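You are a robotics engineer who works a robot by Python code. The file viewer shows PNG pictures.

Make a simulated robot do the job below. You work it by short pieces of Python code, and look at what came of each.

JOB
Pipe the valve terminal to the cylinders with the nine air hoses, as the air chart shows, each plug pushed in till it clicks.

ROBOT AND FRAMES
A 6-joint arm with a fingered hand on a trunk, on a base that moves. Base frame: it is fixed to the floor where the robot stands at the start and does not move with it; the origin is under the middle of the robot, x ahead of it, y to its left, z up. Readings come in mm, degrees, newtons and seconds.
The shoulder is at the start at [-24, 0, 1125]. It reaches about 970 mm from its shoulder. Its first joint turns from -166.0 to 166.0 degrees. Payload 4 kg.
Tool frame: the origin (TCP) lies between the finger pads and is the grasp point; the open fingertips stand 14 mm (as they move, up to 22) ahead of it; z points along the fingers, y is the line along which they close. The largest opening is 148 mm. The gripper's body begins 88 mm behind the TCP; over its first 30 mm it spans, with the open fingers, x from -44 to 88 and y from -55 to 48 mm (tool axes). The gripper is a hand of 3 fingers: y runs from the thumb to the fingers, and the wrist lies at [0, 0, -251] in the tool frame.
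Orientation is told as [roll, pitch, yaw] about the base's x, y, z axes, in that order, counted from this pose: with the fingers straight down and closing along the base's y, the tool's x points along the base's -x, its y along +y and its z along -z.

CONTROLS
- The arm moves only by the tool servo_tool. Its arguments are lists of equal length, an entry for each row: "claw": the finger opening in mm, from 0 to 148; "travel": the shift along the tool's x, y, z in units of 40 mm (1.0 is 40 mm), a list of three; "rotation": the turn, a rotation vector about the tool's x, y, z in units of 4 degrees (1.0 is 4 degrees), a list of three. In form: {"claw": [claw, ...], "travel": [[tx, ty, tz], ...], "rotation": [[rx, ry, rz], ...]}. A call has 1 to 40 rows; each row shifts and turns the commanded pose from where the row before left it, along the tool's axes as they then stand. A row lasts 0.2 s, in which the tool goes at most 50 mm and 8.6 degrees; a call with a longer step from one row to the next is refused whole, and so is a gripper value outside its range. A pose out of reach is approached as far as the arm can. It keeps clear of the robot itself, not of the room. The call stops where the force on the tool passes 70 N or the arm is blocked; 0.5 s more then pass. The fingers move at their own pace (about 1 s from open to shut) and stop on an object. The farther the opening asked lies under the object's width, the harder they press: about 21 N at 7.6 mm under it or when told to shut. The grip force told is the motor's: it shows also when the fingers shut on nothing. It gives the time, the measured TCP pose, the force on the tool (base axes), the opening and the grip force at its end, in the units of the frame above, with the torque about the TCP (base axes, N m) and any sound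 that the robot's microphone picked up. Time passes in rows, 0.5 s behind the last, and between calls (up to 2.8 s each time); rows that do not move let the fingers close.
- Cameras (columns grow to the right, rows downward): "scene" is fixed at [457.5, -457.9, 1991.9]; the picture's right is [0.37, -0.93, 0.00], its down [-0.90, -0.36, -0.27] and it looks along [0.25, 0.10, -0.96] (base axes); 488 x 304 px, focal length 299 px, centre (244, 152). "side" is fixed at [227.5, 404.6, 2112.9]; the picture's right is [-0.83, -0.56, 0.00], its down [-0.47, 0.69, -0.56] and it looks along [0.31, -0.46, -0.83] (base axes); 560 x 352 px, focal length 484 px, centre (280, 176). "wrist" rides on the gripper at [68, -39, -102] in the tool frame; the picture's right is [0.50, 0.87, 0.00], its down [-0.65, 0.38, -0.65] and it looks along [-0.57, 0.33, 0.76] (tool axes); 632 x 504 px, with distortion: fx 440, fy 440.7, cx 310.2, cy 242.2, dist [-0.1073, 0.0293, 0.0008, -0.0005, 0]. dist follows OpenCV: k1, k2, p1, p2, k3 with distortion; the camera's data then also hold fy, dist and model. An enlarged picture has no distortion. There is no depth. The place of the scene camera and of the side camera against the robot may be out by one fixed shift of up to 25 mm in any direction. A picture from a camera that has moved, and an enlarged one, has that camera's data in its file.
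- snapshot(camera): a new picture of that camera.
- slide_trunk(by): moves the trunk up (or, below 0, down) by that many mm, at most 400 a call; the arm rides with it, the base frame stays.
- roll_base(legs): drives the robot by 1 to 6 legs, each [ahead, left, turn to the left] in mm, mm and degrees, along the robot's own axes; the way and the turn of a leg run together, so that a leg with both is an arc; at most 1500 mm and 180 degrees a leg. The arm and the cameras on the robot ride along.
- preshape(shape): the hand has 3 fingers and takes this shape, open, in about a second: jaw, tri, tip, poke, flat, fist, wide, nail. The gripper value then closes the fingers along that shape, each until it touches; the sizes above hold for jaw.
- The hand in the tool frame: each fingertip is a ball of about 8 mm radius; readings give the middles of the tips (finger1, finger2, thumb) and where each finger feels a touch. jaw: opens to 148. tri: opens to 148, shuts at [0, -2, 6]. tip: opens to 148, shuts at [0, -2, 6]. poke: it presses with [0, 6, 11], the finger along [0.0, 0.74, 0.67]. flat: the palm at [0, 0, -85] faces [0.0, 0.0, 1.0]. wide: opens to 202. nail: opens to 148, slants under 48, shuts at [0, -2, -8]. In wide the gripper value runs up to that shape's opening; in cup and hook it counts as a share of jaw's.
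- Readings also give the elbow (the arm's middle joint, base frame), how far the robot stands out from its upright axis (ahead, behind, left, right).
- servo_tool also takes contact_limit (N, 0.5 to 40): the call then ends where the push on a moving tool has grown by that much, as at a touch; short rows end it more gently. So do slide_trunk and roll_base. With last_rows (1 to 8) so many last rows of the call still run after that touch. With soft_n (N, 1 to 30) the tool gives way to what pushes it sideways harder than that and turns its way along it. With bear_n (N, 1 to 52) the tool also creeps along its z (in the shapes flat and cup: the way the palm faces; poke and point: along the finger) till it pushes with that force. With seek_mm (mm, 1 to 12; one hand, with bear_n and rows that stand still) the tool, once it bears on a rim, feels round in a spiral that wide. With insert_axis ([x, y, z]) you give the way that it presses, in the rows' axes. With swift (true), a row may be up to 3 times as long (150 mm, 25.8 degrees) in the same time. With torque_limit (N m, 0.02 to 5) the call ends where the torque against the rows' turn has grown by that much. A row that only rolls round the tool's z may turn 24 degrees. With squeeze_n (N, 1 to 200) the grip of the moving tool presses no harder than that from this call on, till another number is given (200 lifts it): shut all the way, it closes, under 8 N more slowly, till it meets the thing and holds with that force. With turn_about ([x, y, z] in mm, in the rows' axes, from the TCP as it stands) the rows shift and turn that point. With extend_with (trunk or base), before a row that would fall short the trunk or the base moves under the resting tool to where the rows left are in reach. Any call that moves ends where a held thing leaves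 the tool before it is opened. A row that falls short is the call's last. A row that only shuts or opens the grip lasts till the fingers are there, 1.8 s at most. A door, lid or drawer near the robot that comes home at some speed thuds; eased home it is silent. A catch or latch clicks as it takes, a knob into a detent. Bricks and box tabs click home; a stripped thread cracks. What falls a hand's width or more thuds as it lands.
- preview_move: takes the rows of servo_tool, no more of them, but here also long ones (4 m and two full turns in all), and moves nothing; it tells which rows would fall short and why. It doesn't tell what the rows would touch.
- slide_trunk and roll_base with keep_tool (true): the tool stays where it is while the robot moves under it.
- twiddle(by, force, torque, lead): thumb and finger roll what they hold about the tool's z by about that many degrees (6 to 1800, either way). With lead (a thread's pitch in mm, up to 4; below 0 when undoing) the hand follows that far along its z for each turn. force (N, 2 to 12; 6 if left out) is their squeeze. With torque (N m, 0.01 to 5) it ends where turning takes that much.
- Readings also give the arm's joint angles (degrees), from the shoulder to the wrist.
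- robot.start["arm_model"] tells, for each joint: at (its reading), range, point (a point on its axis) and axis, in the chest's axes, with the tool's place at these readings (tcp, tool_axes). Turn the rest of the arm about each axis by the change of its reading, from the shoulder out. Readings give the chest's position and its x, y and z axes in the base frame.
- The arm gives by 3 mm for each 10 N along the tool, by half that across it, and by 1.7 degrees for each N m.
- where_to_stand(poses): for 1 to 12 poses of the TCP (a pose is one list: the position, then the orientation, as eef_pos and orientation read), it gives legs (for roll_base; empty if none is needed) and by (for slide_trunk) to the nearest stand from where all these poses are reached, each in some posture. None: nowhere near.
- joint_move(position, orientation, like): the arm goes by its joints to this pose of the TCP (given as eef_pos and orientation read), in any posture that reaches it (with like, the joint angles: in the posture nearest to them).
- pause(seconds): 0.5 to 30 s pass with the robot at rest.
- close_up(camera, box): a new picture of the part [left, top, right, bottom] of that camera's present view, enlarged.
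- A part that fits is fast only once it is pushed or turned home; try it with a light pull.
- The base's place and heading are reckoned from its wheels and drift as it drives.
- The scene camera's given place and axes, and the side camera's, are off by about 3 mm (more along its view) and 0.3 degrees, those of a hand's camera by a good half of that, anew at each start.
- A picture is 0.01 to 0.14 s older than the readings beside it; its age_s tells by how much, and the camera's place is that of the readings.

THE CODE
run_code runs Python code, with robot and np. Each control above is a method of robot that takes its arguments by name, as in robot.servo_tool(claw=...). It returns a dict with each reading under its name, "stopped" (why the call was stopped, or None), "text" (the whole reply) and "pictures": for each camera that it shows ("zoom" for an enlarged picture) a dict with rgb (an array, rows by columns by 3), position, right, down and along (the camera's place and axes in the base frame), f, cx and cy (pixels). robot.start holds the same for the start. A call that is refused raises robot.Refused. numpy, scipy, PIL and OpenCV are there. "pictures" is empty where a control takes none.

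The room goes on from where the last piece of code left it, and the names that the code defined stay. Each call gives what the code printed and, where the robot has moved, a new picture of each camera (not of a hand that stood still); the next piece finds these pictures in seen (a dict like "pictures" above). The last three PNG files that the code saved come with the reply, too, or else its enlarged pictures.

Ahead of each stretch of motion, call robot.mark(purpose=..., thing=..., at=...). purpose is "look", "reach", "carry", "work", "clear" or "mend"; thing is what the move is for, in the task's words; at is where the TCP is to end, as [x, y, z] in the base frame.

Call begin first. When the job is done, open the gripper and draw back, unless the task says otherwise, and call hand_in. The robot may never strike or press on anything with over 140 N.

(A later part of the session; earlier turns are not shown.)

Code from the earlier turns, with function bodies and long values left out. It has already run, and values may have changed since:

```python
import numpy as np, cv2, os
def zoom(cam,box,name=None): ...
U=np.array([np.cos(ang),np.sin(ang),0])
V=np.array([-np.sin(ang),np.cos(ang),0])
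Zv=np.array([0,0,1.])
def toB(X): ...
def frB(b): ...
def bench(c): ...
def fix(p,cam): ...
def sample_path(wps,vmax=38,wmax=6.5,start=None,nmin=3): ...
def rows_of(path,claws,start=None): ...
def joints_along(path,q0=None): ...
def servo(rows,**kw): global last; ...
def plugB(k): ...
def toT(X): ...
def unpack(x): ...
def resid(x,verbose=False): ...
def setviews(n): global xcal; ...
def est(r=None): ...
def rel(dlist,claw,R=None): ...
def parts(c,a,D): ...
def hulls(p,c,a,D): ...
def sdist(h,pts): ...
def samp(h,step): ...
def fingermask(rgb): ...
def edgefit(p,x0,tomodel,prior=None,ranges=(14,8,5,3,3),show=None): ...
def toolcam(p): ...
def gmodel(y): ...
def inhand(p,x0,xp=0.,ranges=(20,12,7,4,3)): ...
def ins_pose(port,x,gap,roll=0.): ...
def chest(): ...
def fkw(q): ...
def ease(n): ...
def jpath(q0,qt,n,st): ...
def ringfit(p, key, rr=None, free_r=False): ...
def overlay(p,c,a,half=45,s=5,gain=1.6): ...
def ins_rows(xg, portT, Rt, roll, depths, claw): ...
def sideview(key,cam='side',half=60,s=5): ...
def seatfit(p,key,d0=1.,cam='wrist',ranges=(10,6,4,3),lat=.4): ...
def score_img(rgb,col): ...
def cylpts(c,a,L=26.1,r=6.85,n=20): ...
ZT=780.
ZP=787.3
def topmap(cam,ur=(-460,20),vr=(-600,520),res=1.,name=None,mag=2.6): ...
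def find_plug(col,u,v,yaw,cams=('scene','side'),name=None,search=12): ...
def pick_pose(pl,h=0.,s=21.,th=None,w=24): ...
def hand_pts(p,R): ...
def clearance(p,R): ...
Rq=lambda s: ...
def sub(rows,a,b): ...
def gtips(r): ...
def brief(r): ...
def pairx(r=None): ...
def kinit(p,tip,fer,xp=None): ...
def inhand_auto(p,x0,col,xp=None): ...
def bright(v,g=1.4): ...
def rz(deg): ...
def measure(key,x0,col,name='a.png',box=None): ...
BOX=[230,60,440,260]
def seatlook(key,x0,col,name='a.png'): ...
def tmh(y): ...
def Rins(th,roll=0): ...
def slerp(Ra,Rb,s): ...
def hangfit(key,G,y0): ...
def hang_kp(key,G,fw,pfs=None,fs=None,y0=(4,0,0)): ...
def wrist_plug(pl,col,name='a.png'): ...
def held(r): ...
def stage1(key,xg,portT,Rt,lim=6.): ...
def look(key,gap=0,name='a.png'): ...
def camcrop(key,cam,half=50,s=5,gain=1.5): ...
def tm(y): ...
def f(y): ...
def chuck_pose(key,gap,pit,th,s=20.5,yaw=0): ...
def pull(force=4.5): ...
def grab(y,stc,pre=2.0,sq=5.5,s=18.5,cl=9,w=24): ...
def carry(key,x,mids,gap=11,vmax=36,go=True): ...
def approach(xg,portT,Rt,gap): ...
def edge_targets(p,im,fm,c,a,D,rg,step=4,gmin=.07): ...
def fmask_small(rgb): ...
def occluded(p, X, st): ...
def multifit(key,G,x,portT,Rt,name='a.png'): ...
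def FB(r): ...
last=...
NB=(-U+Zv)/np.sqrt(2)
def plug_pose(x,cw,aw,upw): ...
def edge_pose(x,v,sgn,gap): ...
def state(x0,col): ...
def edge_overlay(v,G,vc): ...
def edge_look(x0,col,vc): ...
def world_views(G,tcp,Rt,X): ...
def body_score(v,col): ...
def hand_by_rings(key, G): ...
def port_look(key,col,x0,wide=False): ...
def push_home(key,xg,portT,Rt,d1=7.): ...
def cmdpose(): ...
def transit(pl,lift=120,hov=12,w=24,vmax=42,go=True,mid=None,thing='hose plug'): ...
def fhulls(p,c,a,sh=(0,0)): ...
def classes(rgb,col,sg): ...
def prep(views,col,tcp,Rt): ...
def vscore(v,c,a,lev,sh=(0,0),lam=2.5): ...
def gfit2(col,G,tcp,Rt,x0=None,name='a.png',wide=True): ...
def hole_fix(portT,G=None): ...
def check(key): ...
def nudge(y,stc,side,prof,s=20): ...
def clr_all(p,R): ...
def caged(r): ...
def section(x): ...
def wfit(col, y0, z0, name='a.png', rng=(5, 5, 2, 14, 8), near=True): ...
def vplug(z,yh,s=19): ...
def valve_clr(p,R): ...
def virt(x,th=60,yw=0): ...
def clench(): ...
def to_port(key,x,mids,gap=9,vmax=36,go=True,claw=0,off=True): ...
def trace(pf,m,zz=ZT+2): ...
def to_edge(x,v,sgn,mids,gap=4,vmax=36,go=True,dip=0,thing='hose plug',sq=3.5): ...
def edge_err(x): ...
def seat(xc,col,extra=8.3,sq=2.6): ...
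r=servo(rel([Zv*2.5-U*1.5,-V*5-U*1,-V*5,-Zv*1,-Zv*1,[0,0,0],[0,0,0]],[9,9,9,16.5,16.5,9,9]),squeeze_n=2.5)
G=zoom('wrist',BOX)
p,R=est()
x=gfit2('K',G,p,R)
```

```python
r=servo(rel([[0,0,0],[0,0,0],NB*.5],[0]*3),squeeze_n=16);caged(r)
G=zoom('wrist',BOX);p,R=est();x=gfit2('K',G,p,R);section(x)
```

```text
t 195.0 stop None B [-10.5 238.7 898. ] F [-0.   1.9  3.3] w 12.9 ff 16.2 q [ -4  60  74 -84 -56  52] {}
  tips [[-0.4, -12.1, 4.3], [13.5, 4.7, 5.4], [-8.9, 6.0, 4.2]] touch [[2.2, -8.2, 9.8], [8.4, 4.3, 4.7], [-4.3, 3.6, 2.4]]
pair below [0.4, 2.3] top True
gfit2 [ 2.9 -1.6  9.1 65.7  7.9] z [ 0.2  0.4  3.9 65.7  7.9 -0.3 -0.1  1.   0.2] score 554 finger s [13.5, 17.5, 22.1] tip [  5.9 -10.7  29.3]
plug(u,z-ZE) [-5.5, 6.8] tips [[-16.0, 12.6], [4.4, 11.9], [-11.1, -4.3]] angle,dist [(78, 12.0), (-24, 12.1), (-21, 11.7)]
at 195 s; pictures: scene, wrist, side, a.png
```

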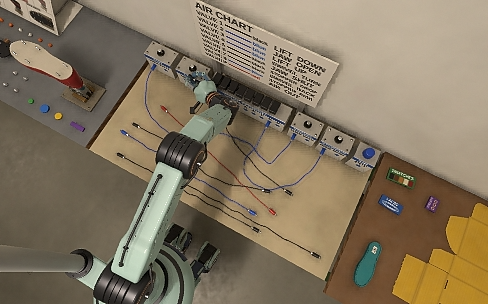

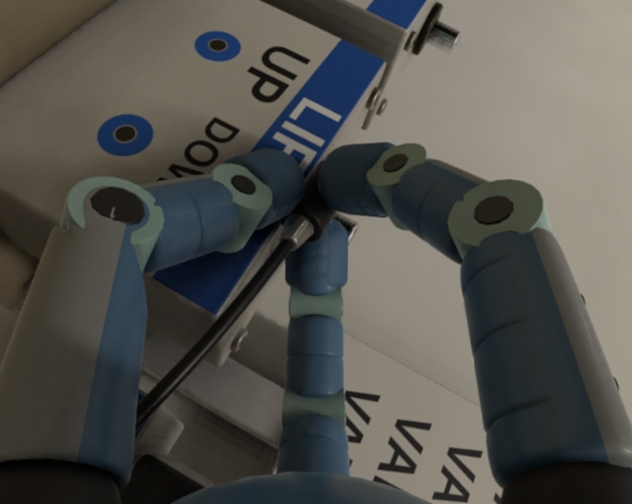

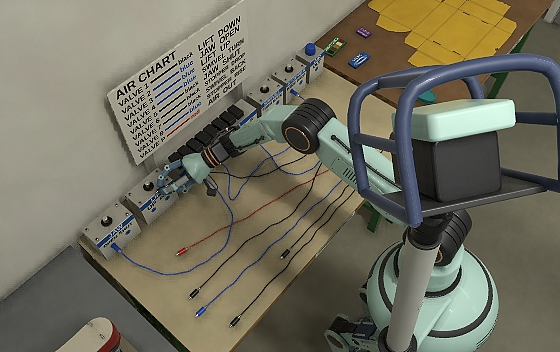

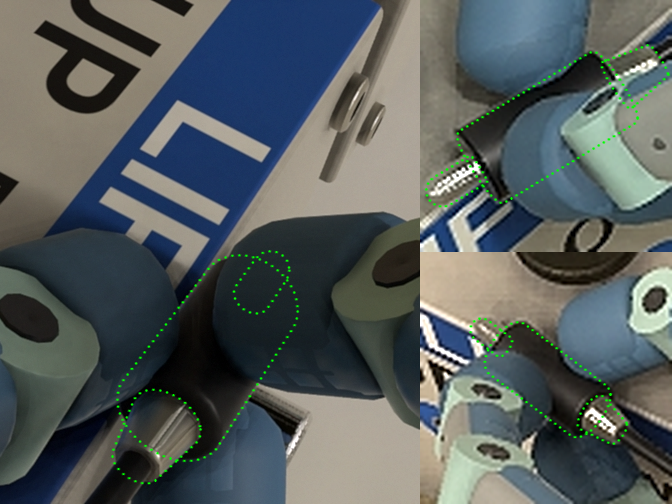

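```python
xp=virt(x,73,7)
r=to_port('6',xp,[(-45,218,916,.12),(-75,70,895,.6)])
if held(r):
    x,portT,Rt=port_look('6','K',xp,wide=True);portT=hole_fix(portT);section(x)
```

```text
17 jmin [ -5.  50.  74. -84. -73.  41.   0.] jmax [  8.  60. 114. -15. -56.  65.   0.] dq [2. 3. 8. 8. 3. 4. 0.] clear [-10, -10, -10, -8, 10, 26, 38, 44, 48, 51, 52, 50, 48, 45, 39, 28, 20] 25 valves 12
t 198.8 stop None B [-40.4 -36.1 833.1] F [-1.2  0.3 -0.6] w 12.8 ff 21.2 q [  6  58 108 -15 -67  65] {}
  tips [[0.0, -9.4, 4.0], [13.0, 5.5, 5.9], [-8.9, 6.0, 4.2]] touch [[1.7, -5.5, 6.0], [8.8, 4.0, 5.7], [-4.9, 4.0, 3.4]]
rings [('5', [0.1, 0.2, 2.0])]
gfit2 [ 2.6 -0.4  9.3 70.6  3.7] z [ 0.5  0.6  4.5 70.6  3.7  0.3 -0.   0.4  0.3] score 393 finger s [15.1, 17.5, 20.6] tip [ 4.1 -7.8 30.3]
port-tip [ 8.05 -1.82 -1.63] dir [1.   0.06 0.04]
hole not seen
plug(u,z-ZE) [-30.7, -59.1] tips [[-33.4, -48.8], [-34.4, -64.1], [-38.8, -63.2]] angle,dist [(78, 10.5), (-24, 11.6), (-20, 11.9)]
at 199 s; pictures: scene, wrist, side, a.png
```

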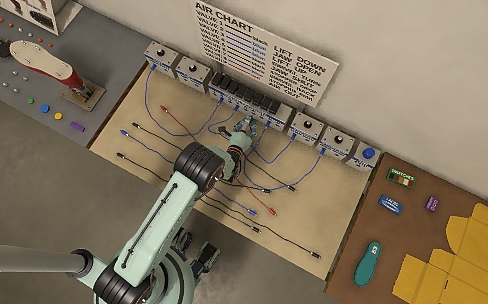

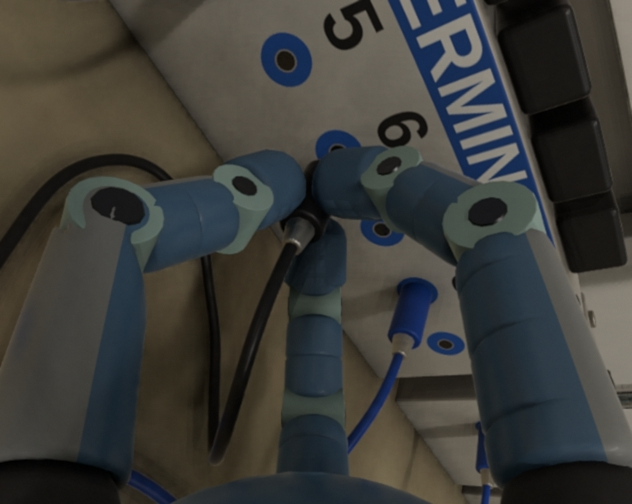

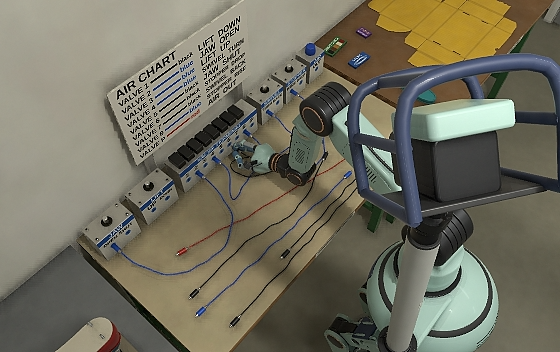

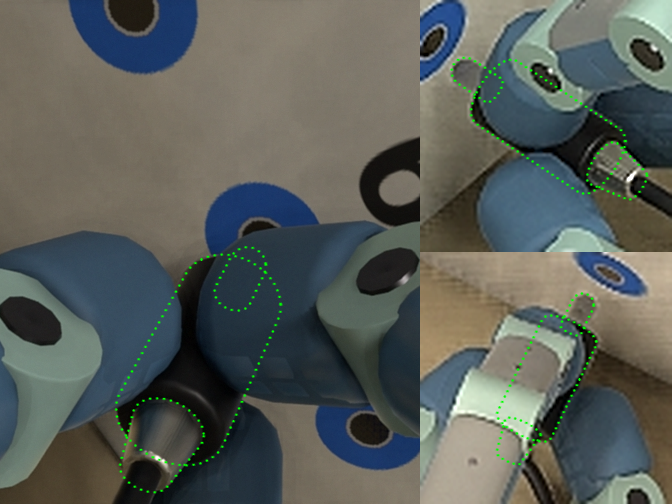

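```python
r=push_home('6',x,portT,Rt)
if 'heard' in r: check('6')
G=look('6')
topmap('scene',name='b.png');topmap('side',name='c.png')
```

```text
t 200.4 stop None B [-30.3 -34.6 831.3] F [-9.8 -0.2  2.2] w 12.9 ff 20.7 q [  4  57 107  -9 -62  64] {}
  tips [[0.6, -9.1, 3.9], [13.1, 6.1, 4.6], [-8.9, 6.0, 4.2]] touch [[1.6, -5.3, 6.4], [7.8, 4.4, 4.9], [-4.6, 3.9, 2.6]]
t 201.5 stop None B [-28.4 -35.6 832.6] F [-19.9  -0.5   4. ] w 14.5 ff 21.1 q [  4  57 106  -9 -62  64] {}
  tips [[-1.3, -9.1, 3.0], [12.6, 8.1, 5.4], [-8.9, 6.0, 4.2]] touch [[0.7, -4.0, 6.9], [8.3, 6.3, 3.4], [-5.3, 4.9, 3.5]]
t 202.3 stop None B [-21.8 -35.2 836. ] F [-8.9 -0.4  3.7] w 14.8 ff 21.1 q [  4  57 106  -9 -61  65] {}
  tips [[-0.6, -8.4, 3.2], [12.4, 7.4, 3.2], [-8.9, 6.0, 4.2]] touch [[1.3, -4.9, 7.1], [7.6, 5.9, 3.9], [-5.9, 4.2, 3.7]]
t 203.1 stop None B [-18.5 -35.8 837. ] F [-18.1  -0.8   0.6] w 15.1 ff 20.1 q [  4  57 105 -10 -60  65] {'heard': 'snap'}
  tips [[-1.1, -7.3, 2.5], [11.8, 8.1, 4.1], [-11.0, 6.2, 3.6]] touch [[0.2, -3.9, 6.5], [8.0, 6.3, 4.1], [-5.6, 4.7, 4.4]]
t 204.4 stop None B [-21.2 -35.5 838. ] F [ 5.8 -0.3 -4.2] w 14.4 ff 20.7 q [  4  57 106 -10 -61  65] {}
  tips [[-1.1, -7.3, 2.5], [13.3, 7.6, 5.1], [-11.0, 6.2, 3.6]] touch [[0.6, -3.4, 4.8], [8.3, 6.6, 4.0], [-4.9, 4.7, 4.3]]
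pull 5.8 True
at 204 s; pictures: scene, wrist, side, a.png, b.png, c.png
```

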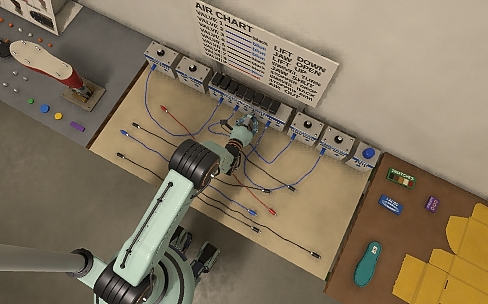

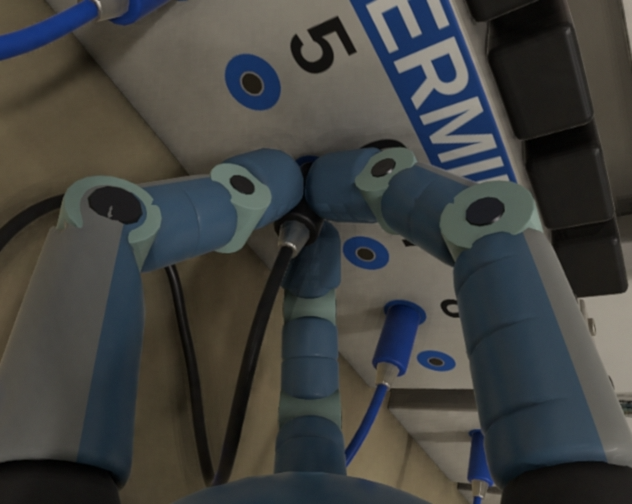

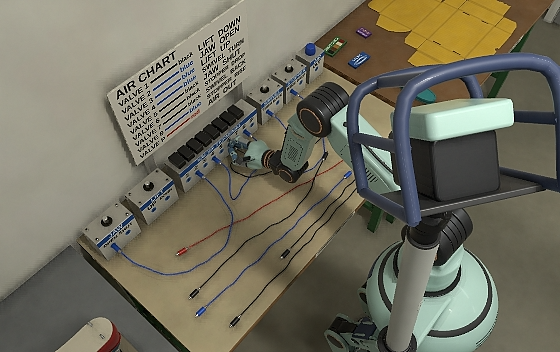

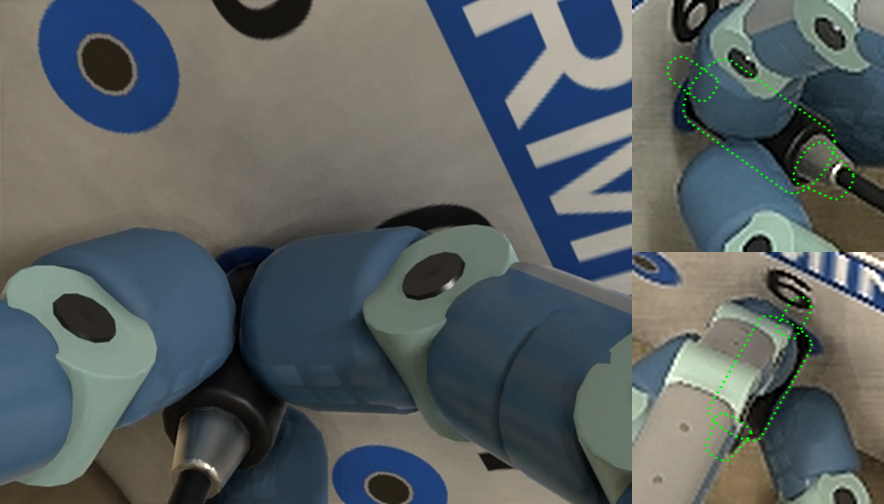

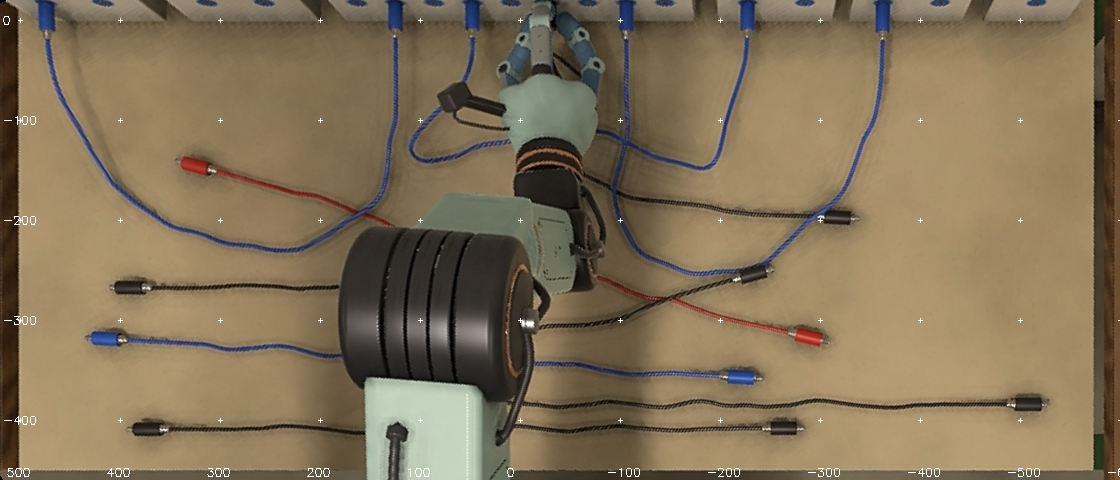

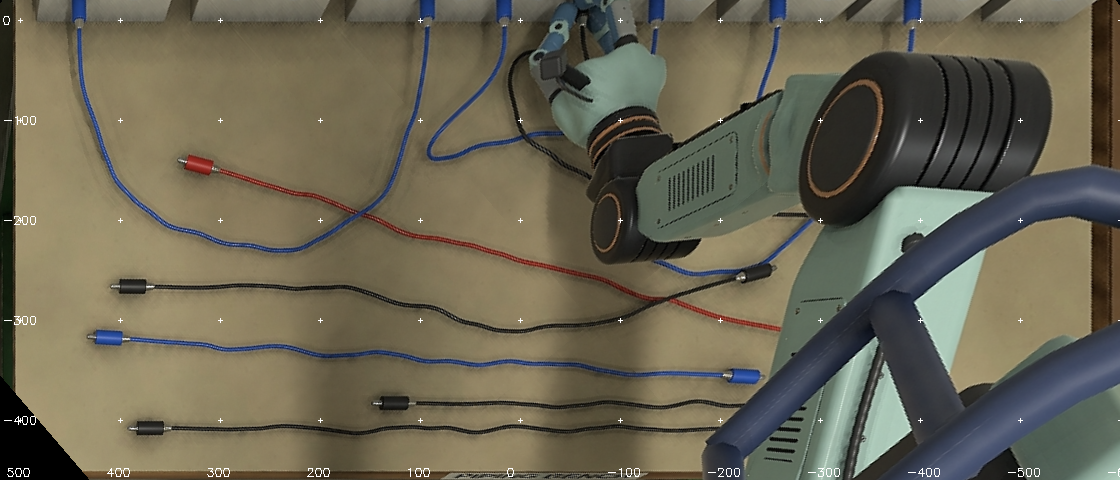

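```python
pl=find_plug('K',-197,-318,-92,name='a.png',search=8,cams=('scene',))
im=topmap('scene',ur=(-320,-110),vr=(-400,-170),res=.3,mag=6,name='b.png')
```

```text
scene [-196.6 -316.8  -93.5] fill 0.4 edge [-197.9 -317.5  -92.6] [0.61, 0.31, 0.4] [6, 19, 3]
at 204 s; pictures: a.png, b.png
```

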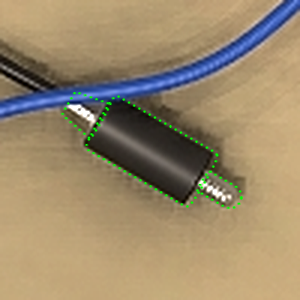

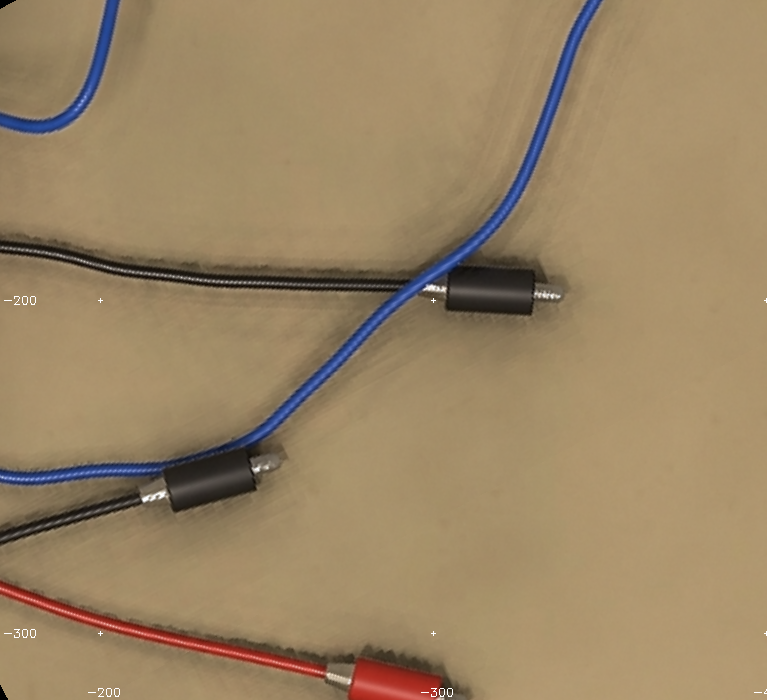

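```python
def transit(pl,lift=120,hov=12,w=24,vmax=42,go=True,mid=None,thing='hose plug',end=None,w0=None,back=26):
    p0,Ra=est();sc_=cmdpose();ph,Rh=end or pick_pose(pl,hov,s=20);b0=toB(p0);bh=toB(ph)
    dv=bh[1]-b0[1]
    w1=p0-U*back+Zv*4;w2=frB([min(b0[0]-55,-75),b0[1]+dv*.12,ZT+lift]);w3=frB([bh[0]+(b0[0]-70-bh[0])*.15,bh[1]-dv*.12,ZT+lift*.8])
    wp=[(w1,Ra),(w2,slerp(Ra,Rh,.22))]+(mid or [])+[(w3,slerp(Ra,Rh,.9)),(ph,Rh)]
    path,fr=sample_path(wp,vmax=vmax,wmax=8,start=(p0,Ra));path=[(p0,Ra)]+path
    J=joints_along(path);cl=np.array([clearance(*q) for q in path[3:]])
    print(len(path),'jmin',J.min(0).round(),'jmax',J.max(0).round(),'dq',np.abs(np.diff(J,axis=0)).max(0).round(),'clear',cl[:,0].min(),cl[:-3,1].min())
    rows=rows_of(path,[w0 or min(w,24)]*5+[w]*(len(path)-5),sc_)
    if not go: return rows
    assert J[:,6].max()<1 and cl[:,0].min()>5 and np.abs(np.diff(J,axis=0)).max()<25
    robot.mark(purpose='reach',thing=thing,at=ph.tolist())
    r=servo(rows);print(toB(est()[0]).round(1),bh.round(1));return r
pl=np.array([-197.5,-317.3,-92.5])
robot.mark(purpose='clear',thing='hose plug in port 6',at=(est()[0]-U*24).tolist())
r=transit(pl,w=30,end=pick_pose(pl,10,s=-28,th=48,w=30),thing='black hose, right plug')
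z=wfit('K',pl,ZP-.4,rng=(4,4,2,8,3))
```

```text
17 jmin [ -2.  40.  92. -10. -65.  23.   0.] jmax [ 16.  57. 120. 103. -43.  65.   0.] dq [ 3.  6.  6. 10.  4.  7.  0.] clear 44 71
t 208.2 stop None B [-200.3 -359.3  807.6] F [ 0.7 -0.  -0.1] w 29.1 ff 0.1 q [ 16  55  91 102 -46  23] {}
  tips [[0.2, -23.1, 5.5], [18.5, 11.2, 5.9], [-20.0, 11.3, 5.8]] touch []
[-200.1 -358.9  807.9] [-199.3 -358.8  811. ]
wfit [-197.4 -318.   787.9  -91.4    1.3] 471
at 208 s; pictures: scene, wrist, side, a.png
```

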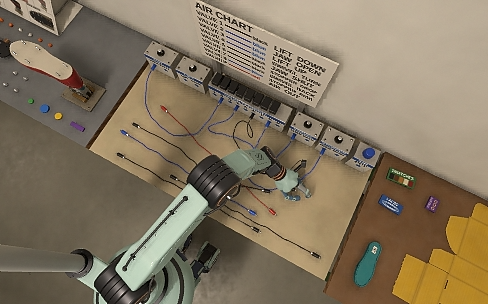

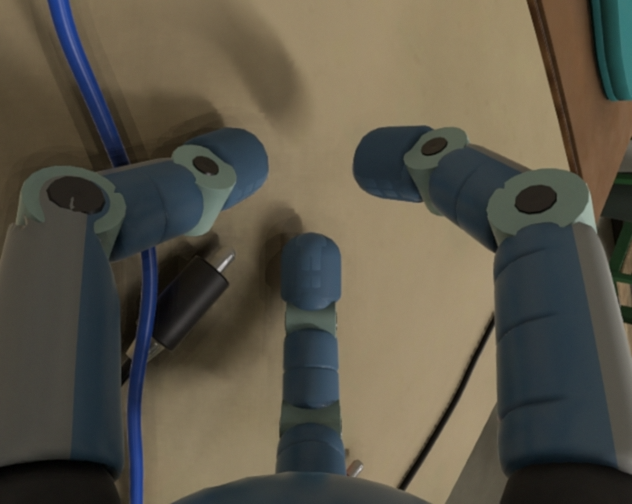

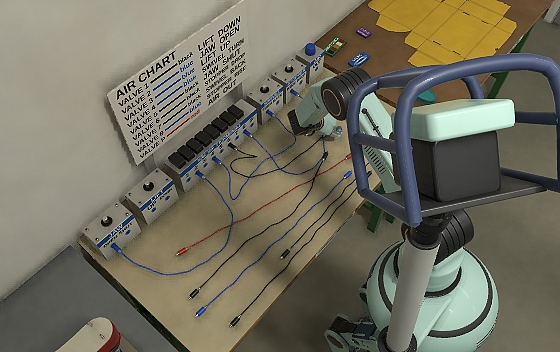

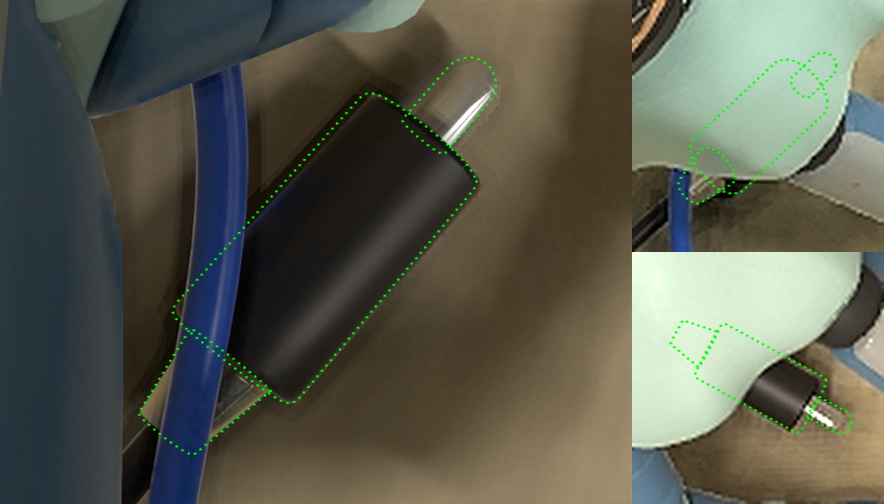

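```python
pl=np.array([z[0],z[1],z[3]]);stc=est()
path=[pick_pose(pl,h,s=s,th=th,w=w) for h,s,th,w in [(3,-24,48,30),(2.2,-12,48,30),(2.2,2,48,30),(2.2,16,48,30),(2.2,30,48,30),(2.2,43,48,30),(5,40,50,30),(7,29,54,30),(8,20,56,24)]]
robot.mark(purpose='reach',thing='black hose, right plug (brush the blue hose off it)',at=path[-1][0].tolist())
r=servo(rows_of(path,[30]*8+[24],stc),contact_limit=10)
z=wfit('K',pl,ZP-.4,rng=(5,7,2,12,3))
```

```text
t 212.5 stop None B [-194.9 -311.9  808.7] F [0.5 0.4 0.1] w 22.5 ff 0.1 q [  8  57  92  99 -55  32] {}
  tips [[-0.7, -19.0, 6.2], [15.6, 10.0, 6.2], [-16.4, 8.9, 5.9]] touch []
wfit [-196.3 -316.7  789.1  -92.9    7. ] 621
at 213 s; pictures: scene, wrist, side, a.png
```

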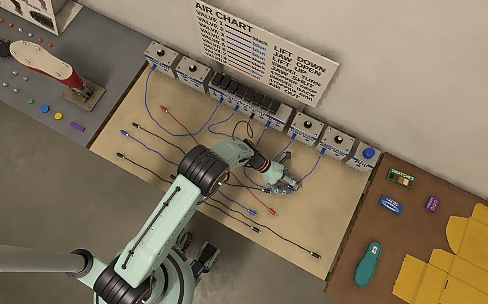

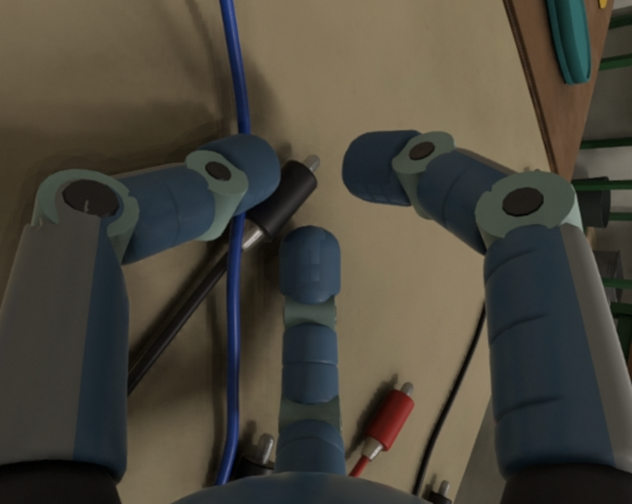

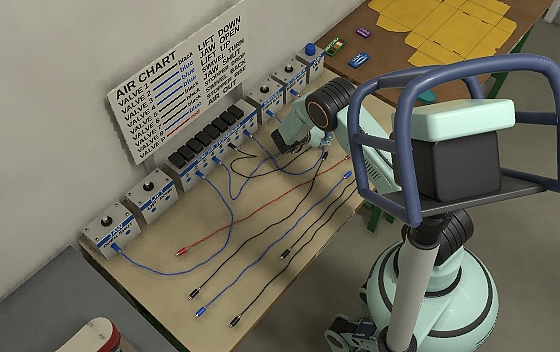

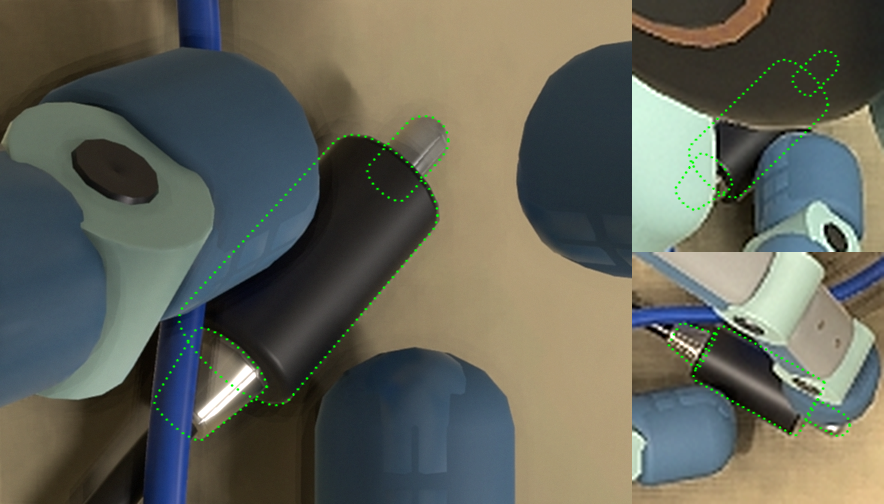

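```python
pl=np.array([-197,-317,-92.5]);stc=est()
robot.mark(purpose='reach',thing='black hose, right plug (draw it out from under the blue hose)',at=pick_pose(pl+[-18,-55,0],3,s=19)[0].tolist())
r=servo(rows_of([pick_pose(pl,h,s=18) for h in (5.5,3.5,3.2,3.2)],[24,24,13,9],stc),squeeze_n=3.5);print(held(r))
if held(r):
    d=-U*18-V*55
    r=servo(rel([Zv*1.5+d*.08,d*.22,d*.3,d*.26,d*.14-Zv*1.5],9))
z=wfit('K',pl+[-18,-55,0],ZP,rng=(6,8,3,14,8))
```

```text
t 214.3 stop None B [-197.9 -312.5  804.3] F [-0.1  0.1  0.5] w 14.7 ff 3.6 q [  8  58  92  99 -56  32] {}
  tips [[0.6, -10.2, 4.2], [11.1, 5.1, 3.9], [-10.9, 6.4, 5.1]] touch [None, [5.9, 8.6, 10.4], [-5.2, 8.6, 8.3]]
True
t 215.6 stop stopped in row 5: the held thing left the tool; the commanded pose is now the measured one B [-207.  -340.7  806.9] F [0.2 0.9 0.2] w 11.4 ff 3.2 q [ 12  57  93  96 -54  33] {'stopped in row 5': 'the held thing left the tool; the commanded pose is now the measured one'}
  tips [[0.0, -8.3, 3.9], [8.1, 4.2, 3.8], [-9.7, 6.0, 4.5]] touch []
wfit [-205.2 -344.1  787.4 -115.    -4.2] 98
at 216 s; pictures: scene, wrist, side, a.png
```

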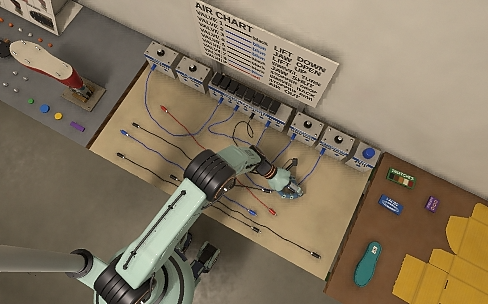

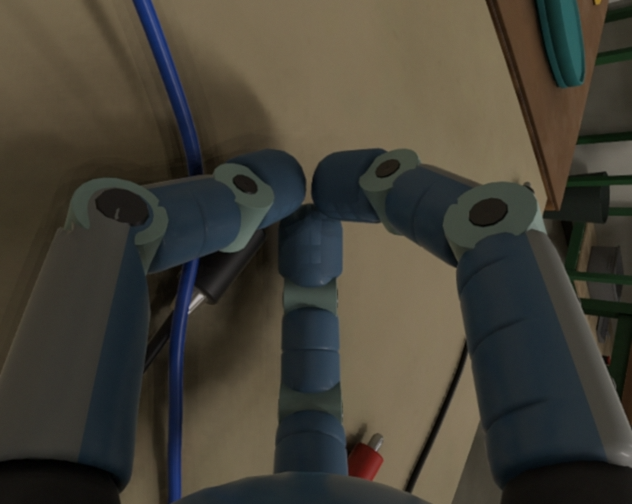

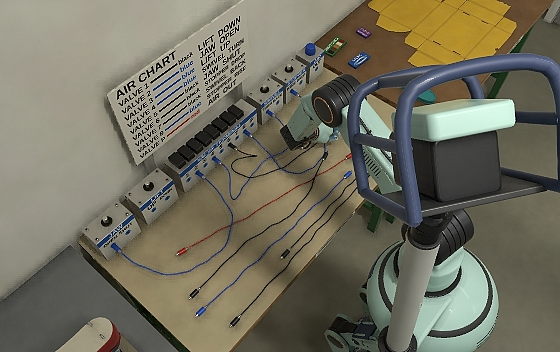

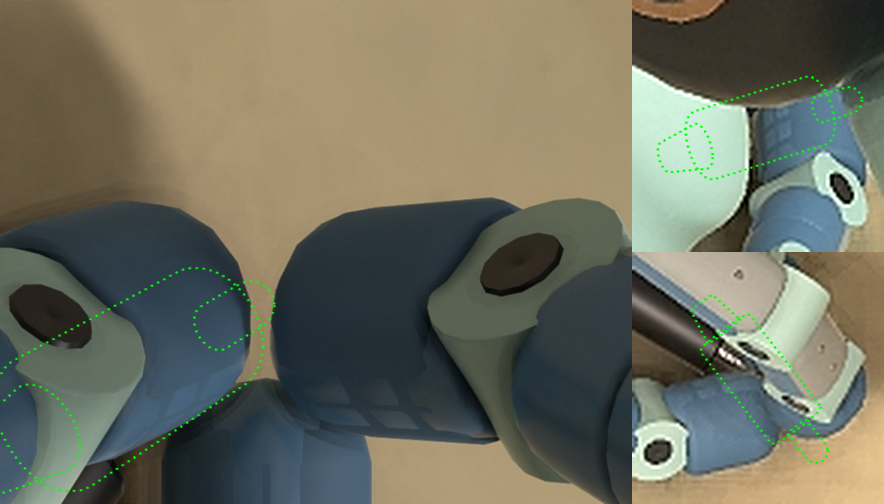

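```python
stc=est();pl=np.array([-198.5,-319,-94.])
path=[(stc[0]+Zv*7,stc[1]),pick_pose(pl,16,s=4,w=8),pick_pose(pl,15,s=13,w=8)]
robot.mark(purpose='mend',thing='black hose, right plug (slide it out from under the blue hose)',at=path[-1][0].tolist())
r=servo(rows_of(path,9,stc),squeeze_n=8)
z=wfit('K',pl,ZP,rng=(6,8,2,14,6))
```

```text
t 216.8 stop None B [-197.2 -320.   813.5] F [-0.4 -0.8 -0.6] w 8.8 ff 0.1 q [  9  57  91 101 -56  30] {}
  tips [[-0.1, -12.8, 5.7], [10.3, 5.7, 6.0], [-11.1, 6.9, 5.6]] touch []
wfit [-200.4 -320.3  789.2  -93.1    3.6] 399
at 217 s; pictures: scene, wrist, side, a.png
```

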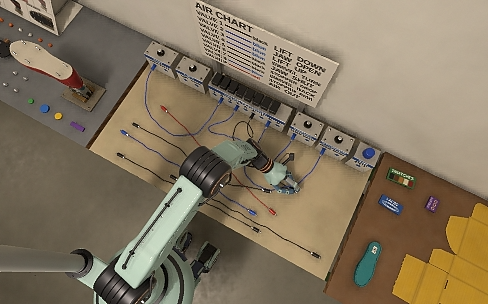

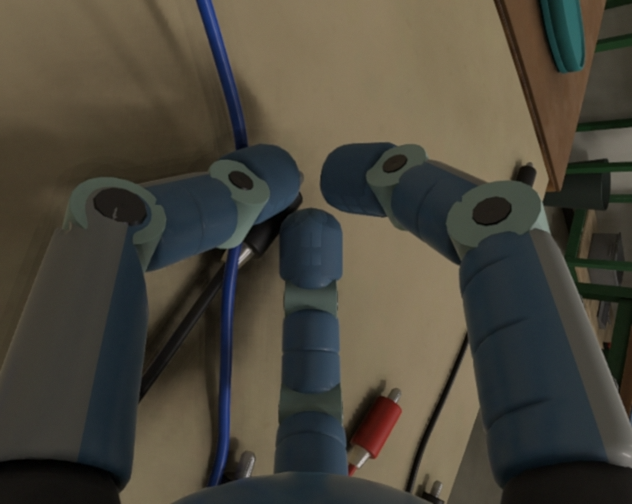

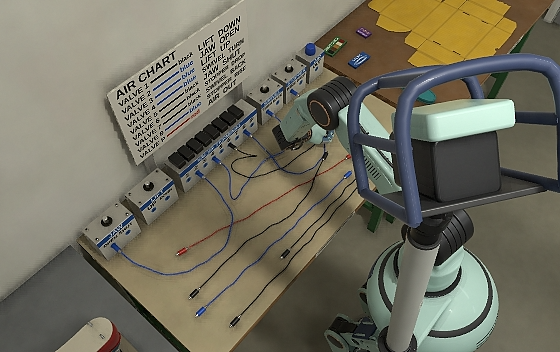

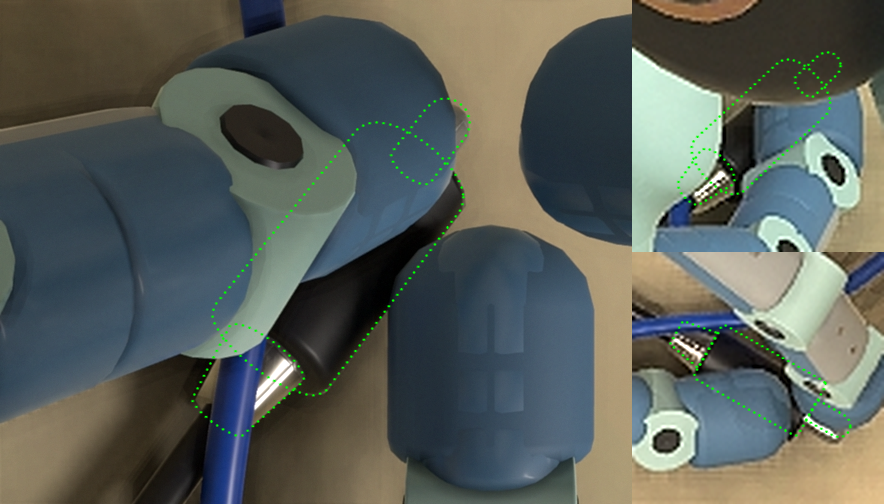

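```python
pl=np.array([z[0]+.3,z[1],z[3]]);stc=est()
r=servo(rows_of([pick_pose(pl,h,s=15,w=8) for h in (10,6,3.5)],9,stc))
if FB(r)[2]>2:
    d=-U*15-V*58
    r=servo(rel([d*k for k in (.08,.17,.22,.22,.2,.11)],9))
    z=wfit('K',pl+[-15,-56,0],ZP,rng=(6,10,2,14,6))
```

```text
t 217.9 stop None B [-200.4 -316.1  801.6] F [2.1 0.5 4.8] w 9.4 ff 0.2 q [  9  58  91 100 -56  33] {}
  tips [[-0.1, -12.8, 5.7], [11.1, 5.6, 6.0], [-10.4, 5.9, 6.1]] touch [None, [6.1, 8.6, 7.9], [-5.5, 8.4, 7.7]]
t 219.6 stop None B [-216.  -372.8  802.9] F [1.6 2.8 5.9] w 8.1 ff 0.1 q [ 15  58  92  94 -52  33] {}
  tips [[-0.1, -12.8, 5.7], [11.6, 6.0, 5.9], [-11.6, 6.3, 6.7]] touch [None, [5.5, 8.7, 8.3], [-5.0, 9.5, 8.1]]
wfit [-216.  -375.4  788.1  -94.1    1.1] 462
at 220 s; pictures: scene, wrist, side, a.png
```

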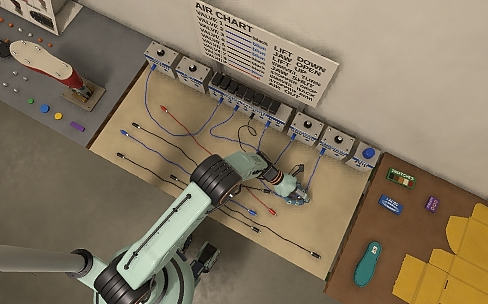

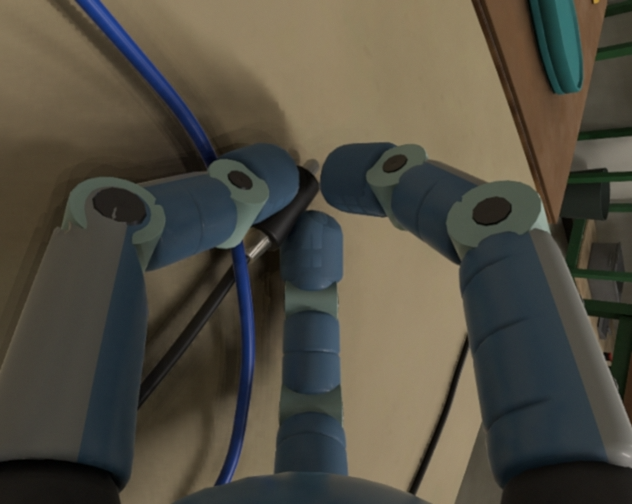

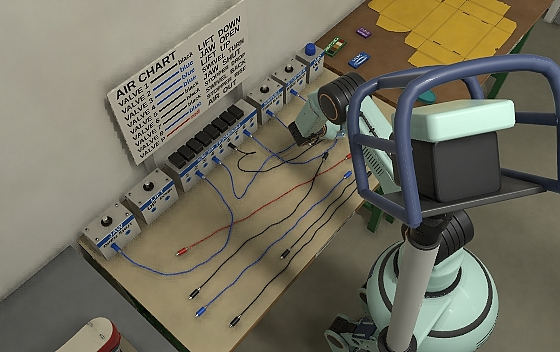

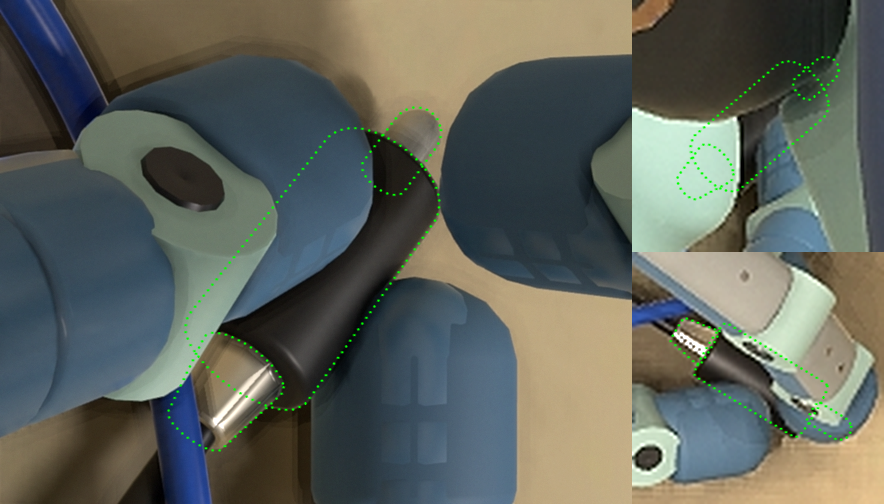

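```python
G=zoom('wrist',[40,0,420,500]);pf=fix(G,'wrist');sb,fin=classes(G['rgb'],'B',1.)
for zz in (5,10):
    P=trace(pf,cv2.erode((sb>.5).astype(np.uint8),np.ones((3,3))),ZT+zz)
    print([(u,float(P[abs(P[:,0]-u)<2,1].mean().round())) for u in range(-260,-130,10) if (abs(P[:,0]-u)<2).any()])
p,R=est();print([toB(p+R@np.array(t)).round(1) for t in last['fingertips']])
im=topmap('scene',ur=(-330,-60),vr=(-470,-150),res=.4,mag=5,name='b.png')
```

```text
[(-250, -306.0), (-240, -325.0), (-230, -339.0), (-220, -349.0), (-190, -370.0), (-180, -371.0), (-170, -372.0), (-160, -373.0), (-150, -373.0), (-140, -373.0)]
[(-240, -318.0), (-230, -333.0), (-220, -344.0), (-210, -352.0), (-180, -368.0), (-170, -369.0), (-160, -370.0), (-150, -370.0), (-140, -370.0)]
[array([-216.1, -384.1,  810.3]), array([-227. , -373.2,  794.5]), array([-203.9, -375.2,  794. ])]
at 220 s; pictures: b.png
```

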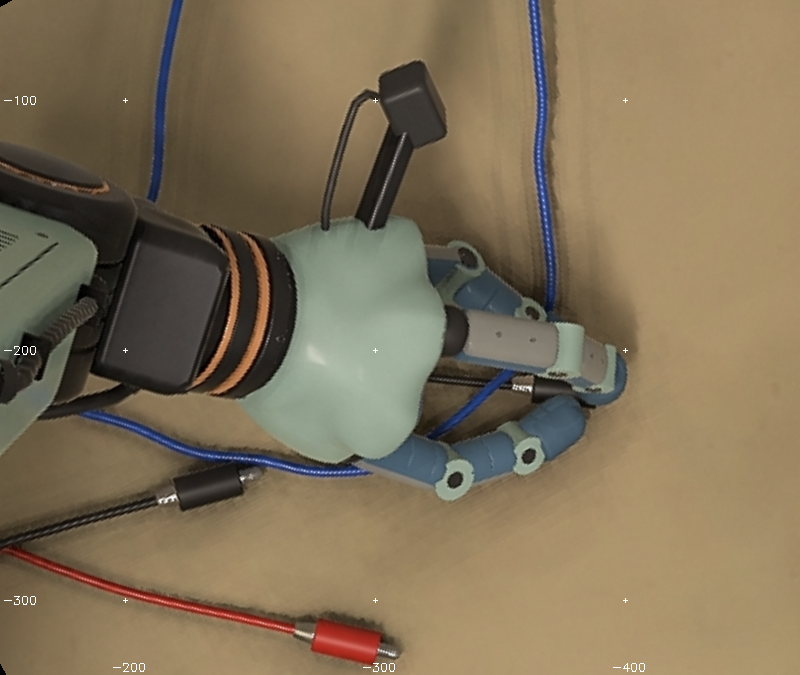

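```python
pc=pl+[-15,-58,0];s0=pick_pose(pc,3.5,s=15,w=8)
path=[pick_pose(pc+[du,dv,0],4,s=15,th=th,w=8) for du,dv,th in [(0,0,49),(0,-2,42),(0,-9,37),(0,-22,37),(0,-36,37),(0,-48,37),(0,-54,37)]]
print(joints_along(path)[[0,-1]].round())
robot.mark(purpose='mend',thing='black hose, right plug (slide it out from under the blue hose)',at=path[-1][0].tolist())
r=servo(rows_of(path,9,s0))
z=wfit('K',pc+[0,-52,0],ZP,rng=(6,10,2,14,6))
im=topmap('scene',ur=(-330,-60),vr=(-500,-180),res=.4,mag=5,name='b.png')
```

```text
[[ 18.  56.  92.  99. -45.  26.   0.]
 [ 27.  55.  86. 116. -34.   2.   0.]]
t 221.5 stop None B [-216.1 -429.6  801.5] F [-0.9  1.2  4.9] w 8.8 ff 0.0 q [ 26  54  86 115 -34   3] {}
  tips [[-0.1, -12.8, 5.7], [12.2, 6.6, 6.6], [-11.8, 6.6, 6.4]] touch [None, [6.3, 8.0, 9.0], [-5.8, 7.6, 7.9]]
wfit [-216.4 -429.3  786.8  -93.2    1.8] 303
at 222 s; pictures: scene, wrist, side, a.png, b.png
```

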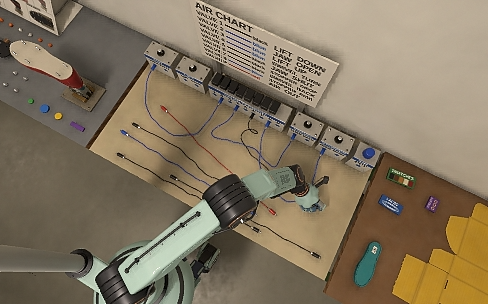

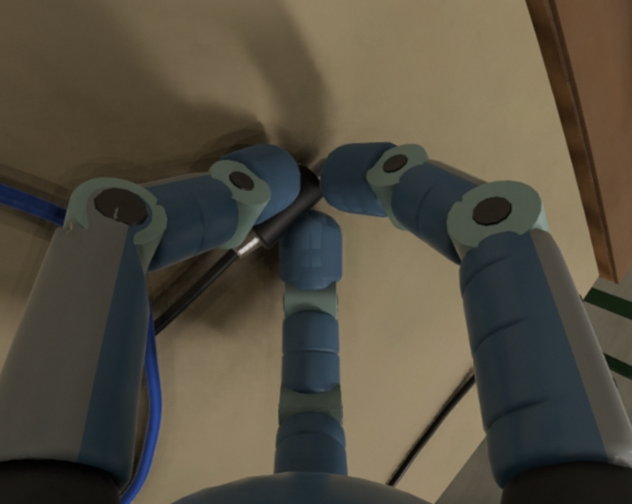

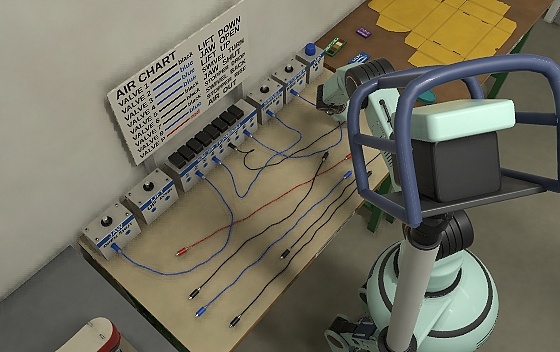

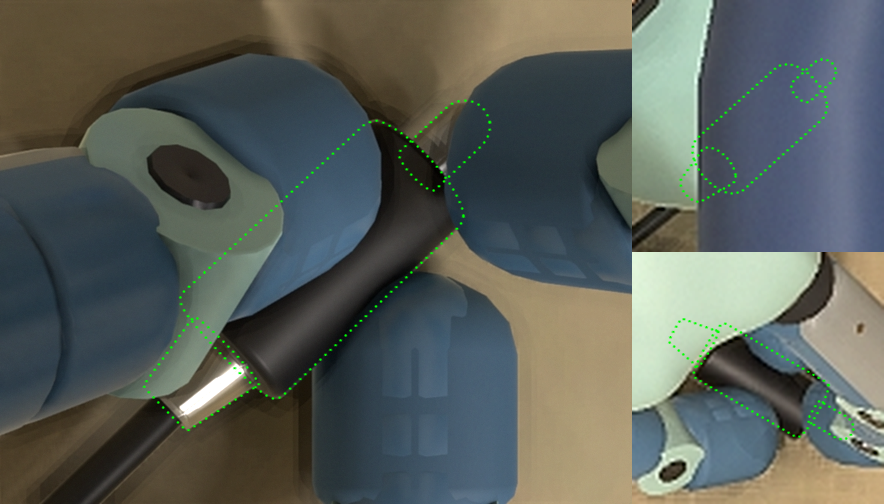

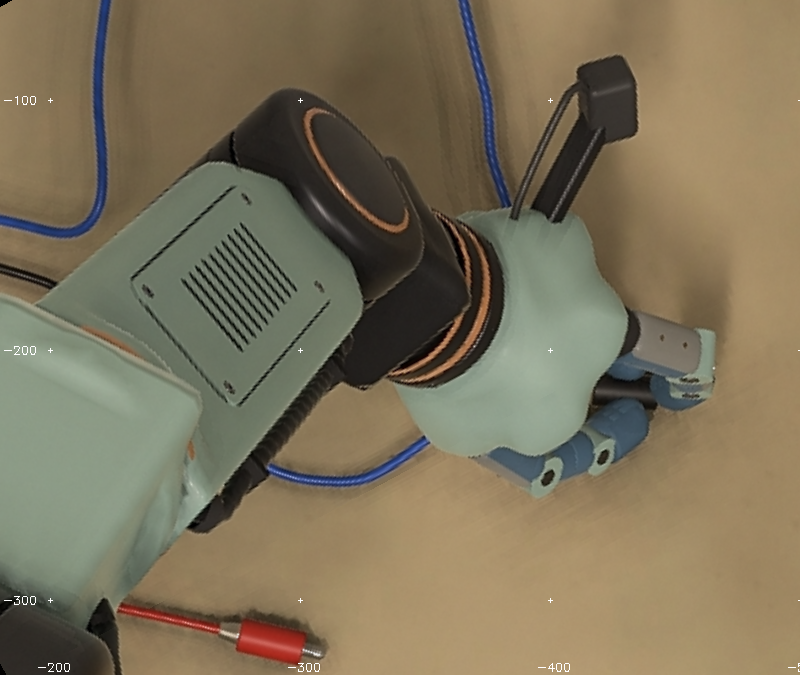

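```python
pl=np.array([z[0],z[1],z[3]]);s0=path[-1]
path=[pick_pose(pl,h,s=s,th=th,w=w) for h,s,th,w in [(8,14,38,8),(9,16,44,20),(8,18,51,24),(6,19,56,24)]]
robot.mark(purpose='reach',thing='black hose, right plug',at=pick_pose(pl,0,s=19)[0].tolist())
r=servo(rows_of(path,[9,24,24,24],s0))
def plug_meas(pl,col,rng=(4,5,2,10,3)):
    z=wfit(col,pl,ZP-.3,rng=rng);return np.array([z[0],z[1],z[3],float(np.clip(z[2]-(ZP-.45),-1.5,1.5))]),est()
y,stc=plug_meas(pl,'K')
```

```text
t 223.3 stop None B [-219.  -422.1  804.8] F [-0.5  0.9  0.3] w 24.7 ff 0.1 q [ 20  59  89  92 -50  30] {}
  tips [[-0.3, -19.9, 5.9], [16.4, 10.2, 5.7], [-17.1, 10.4, 5.9]] touch []
wfit [-215.1 -427.2  789.1  -93.8    6.3] 427
at 223 s; pictures: scene, wrist, side, a.png
```

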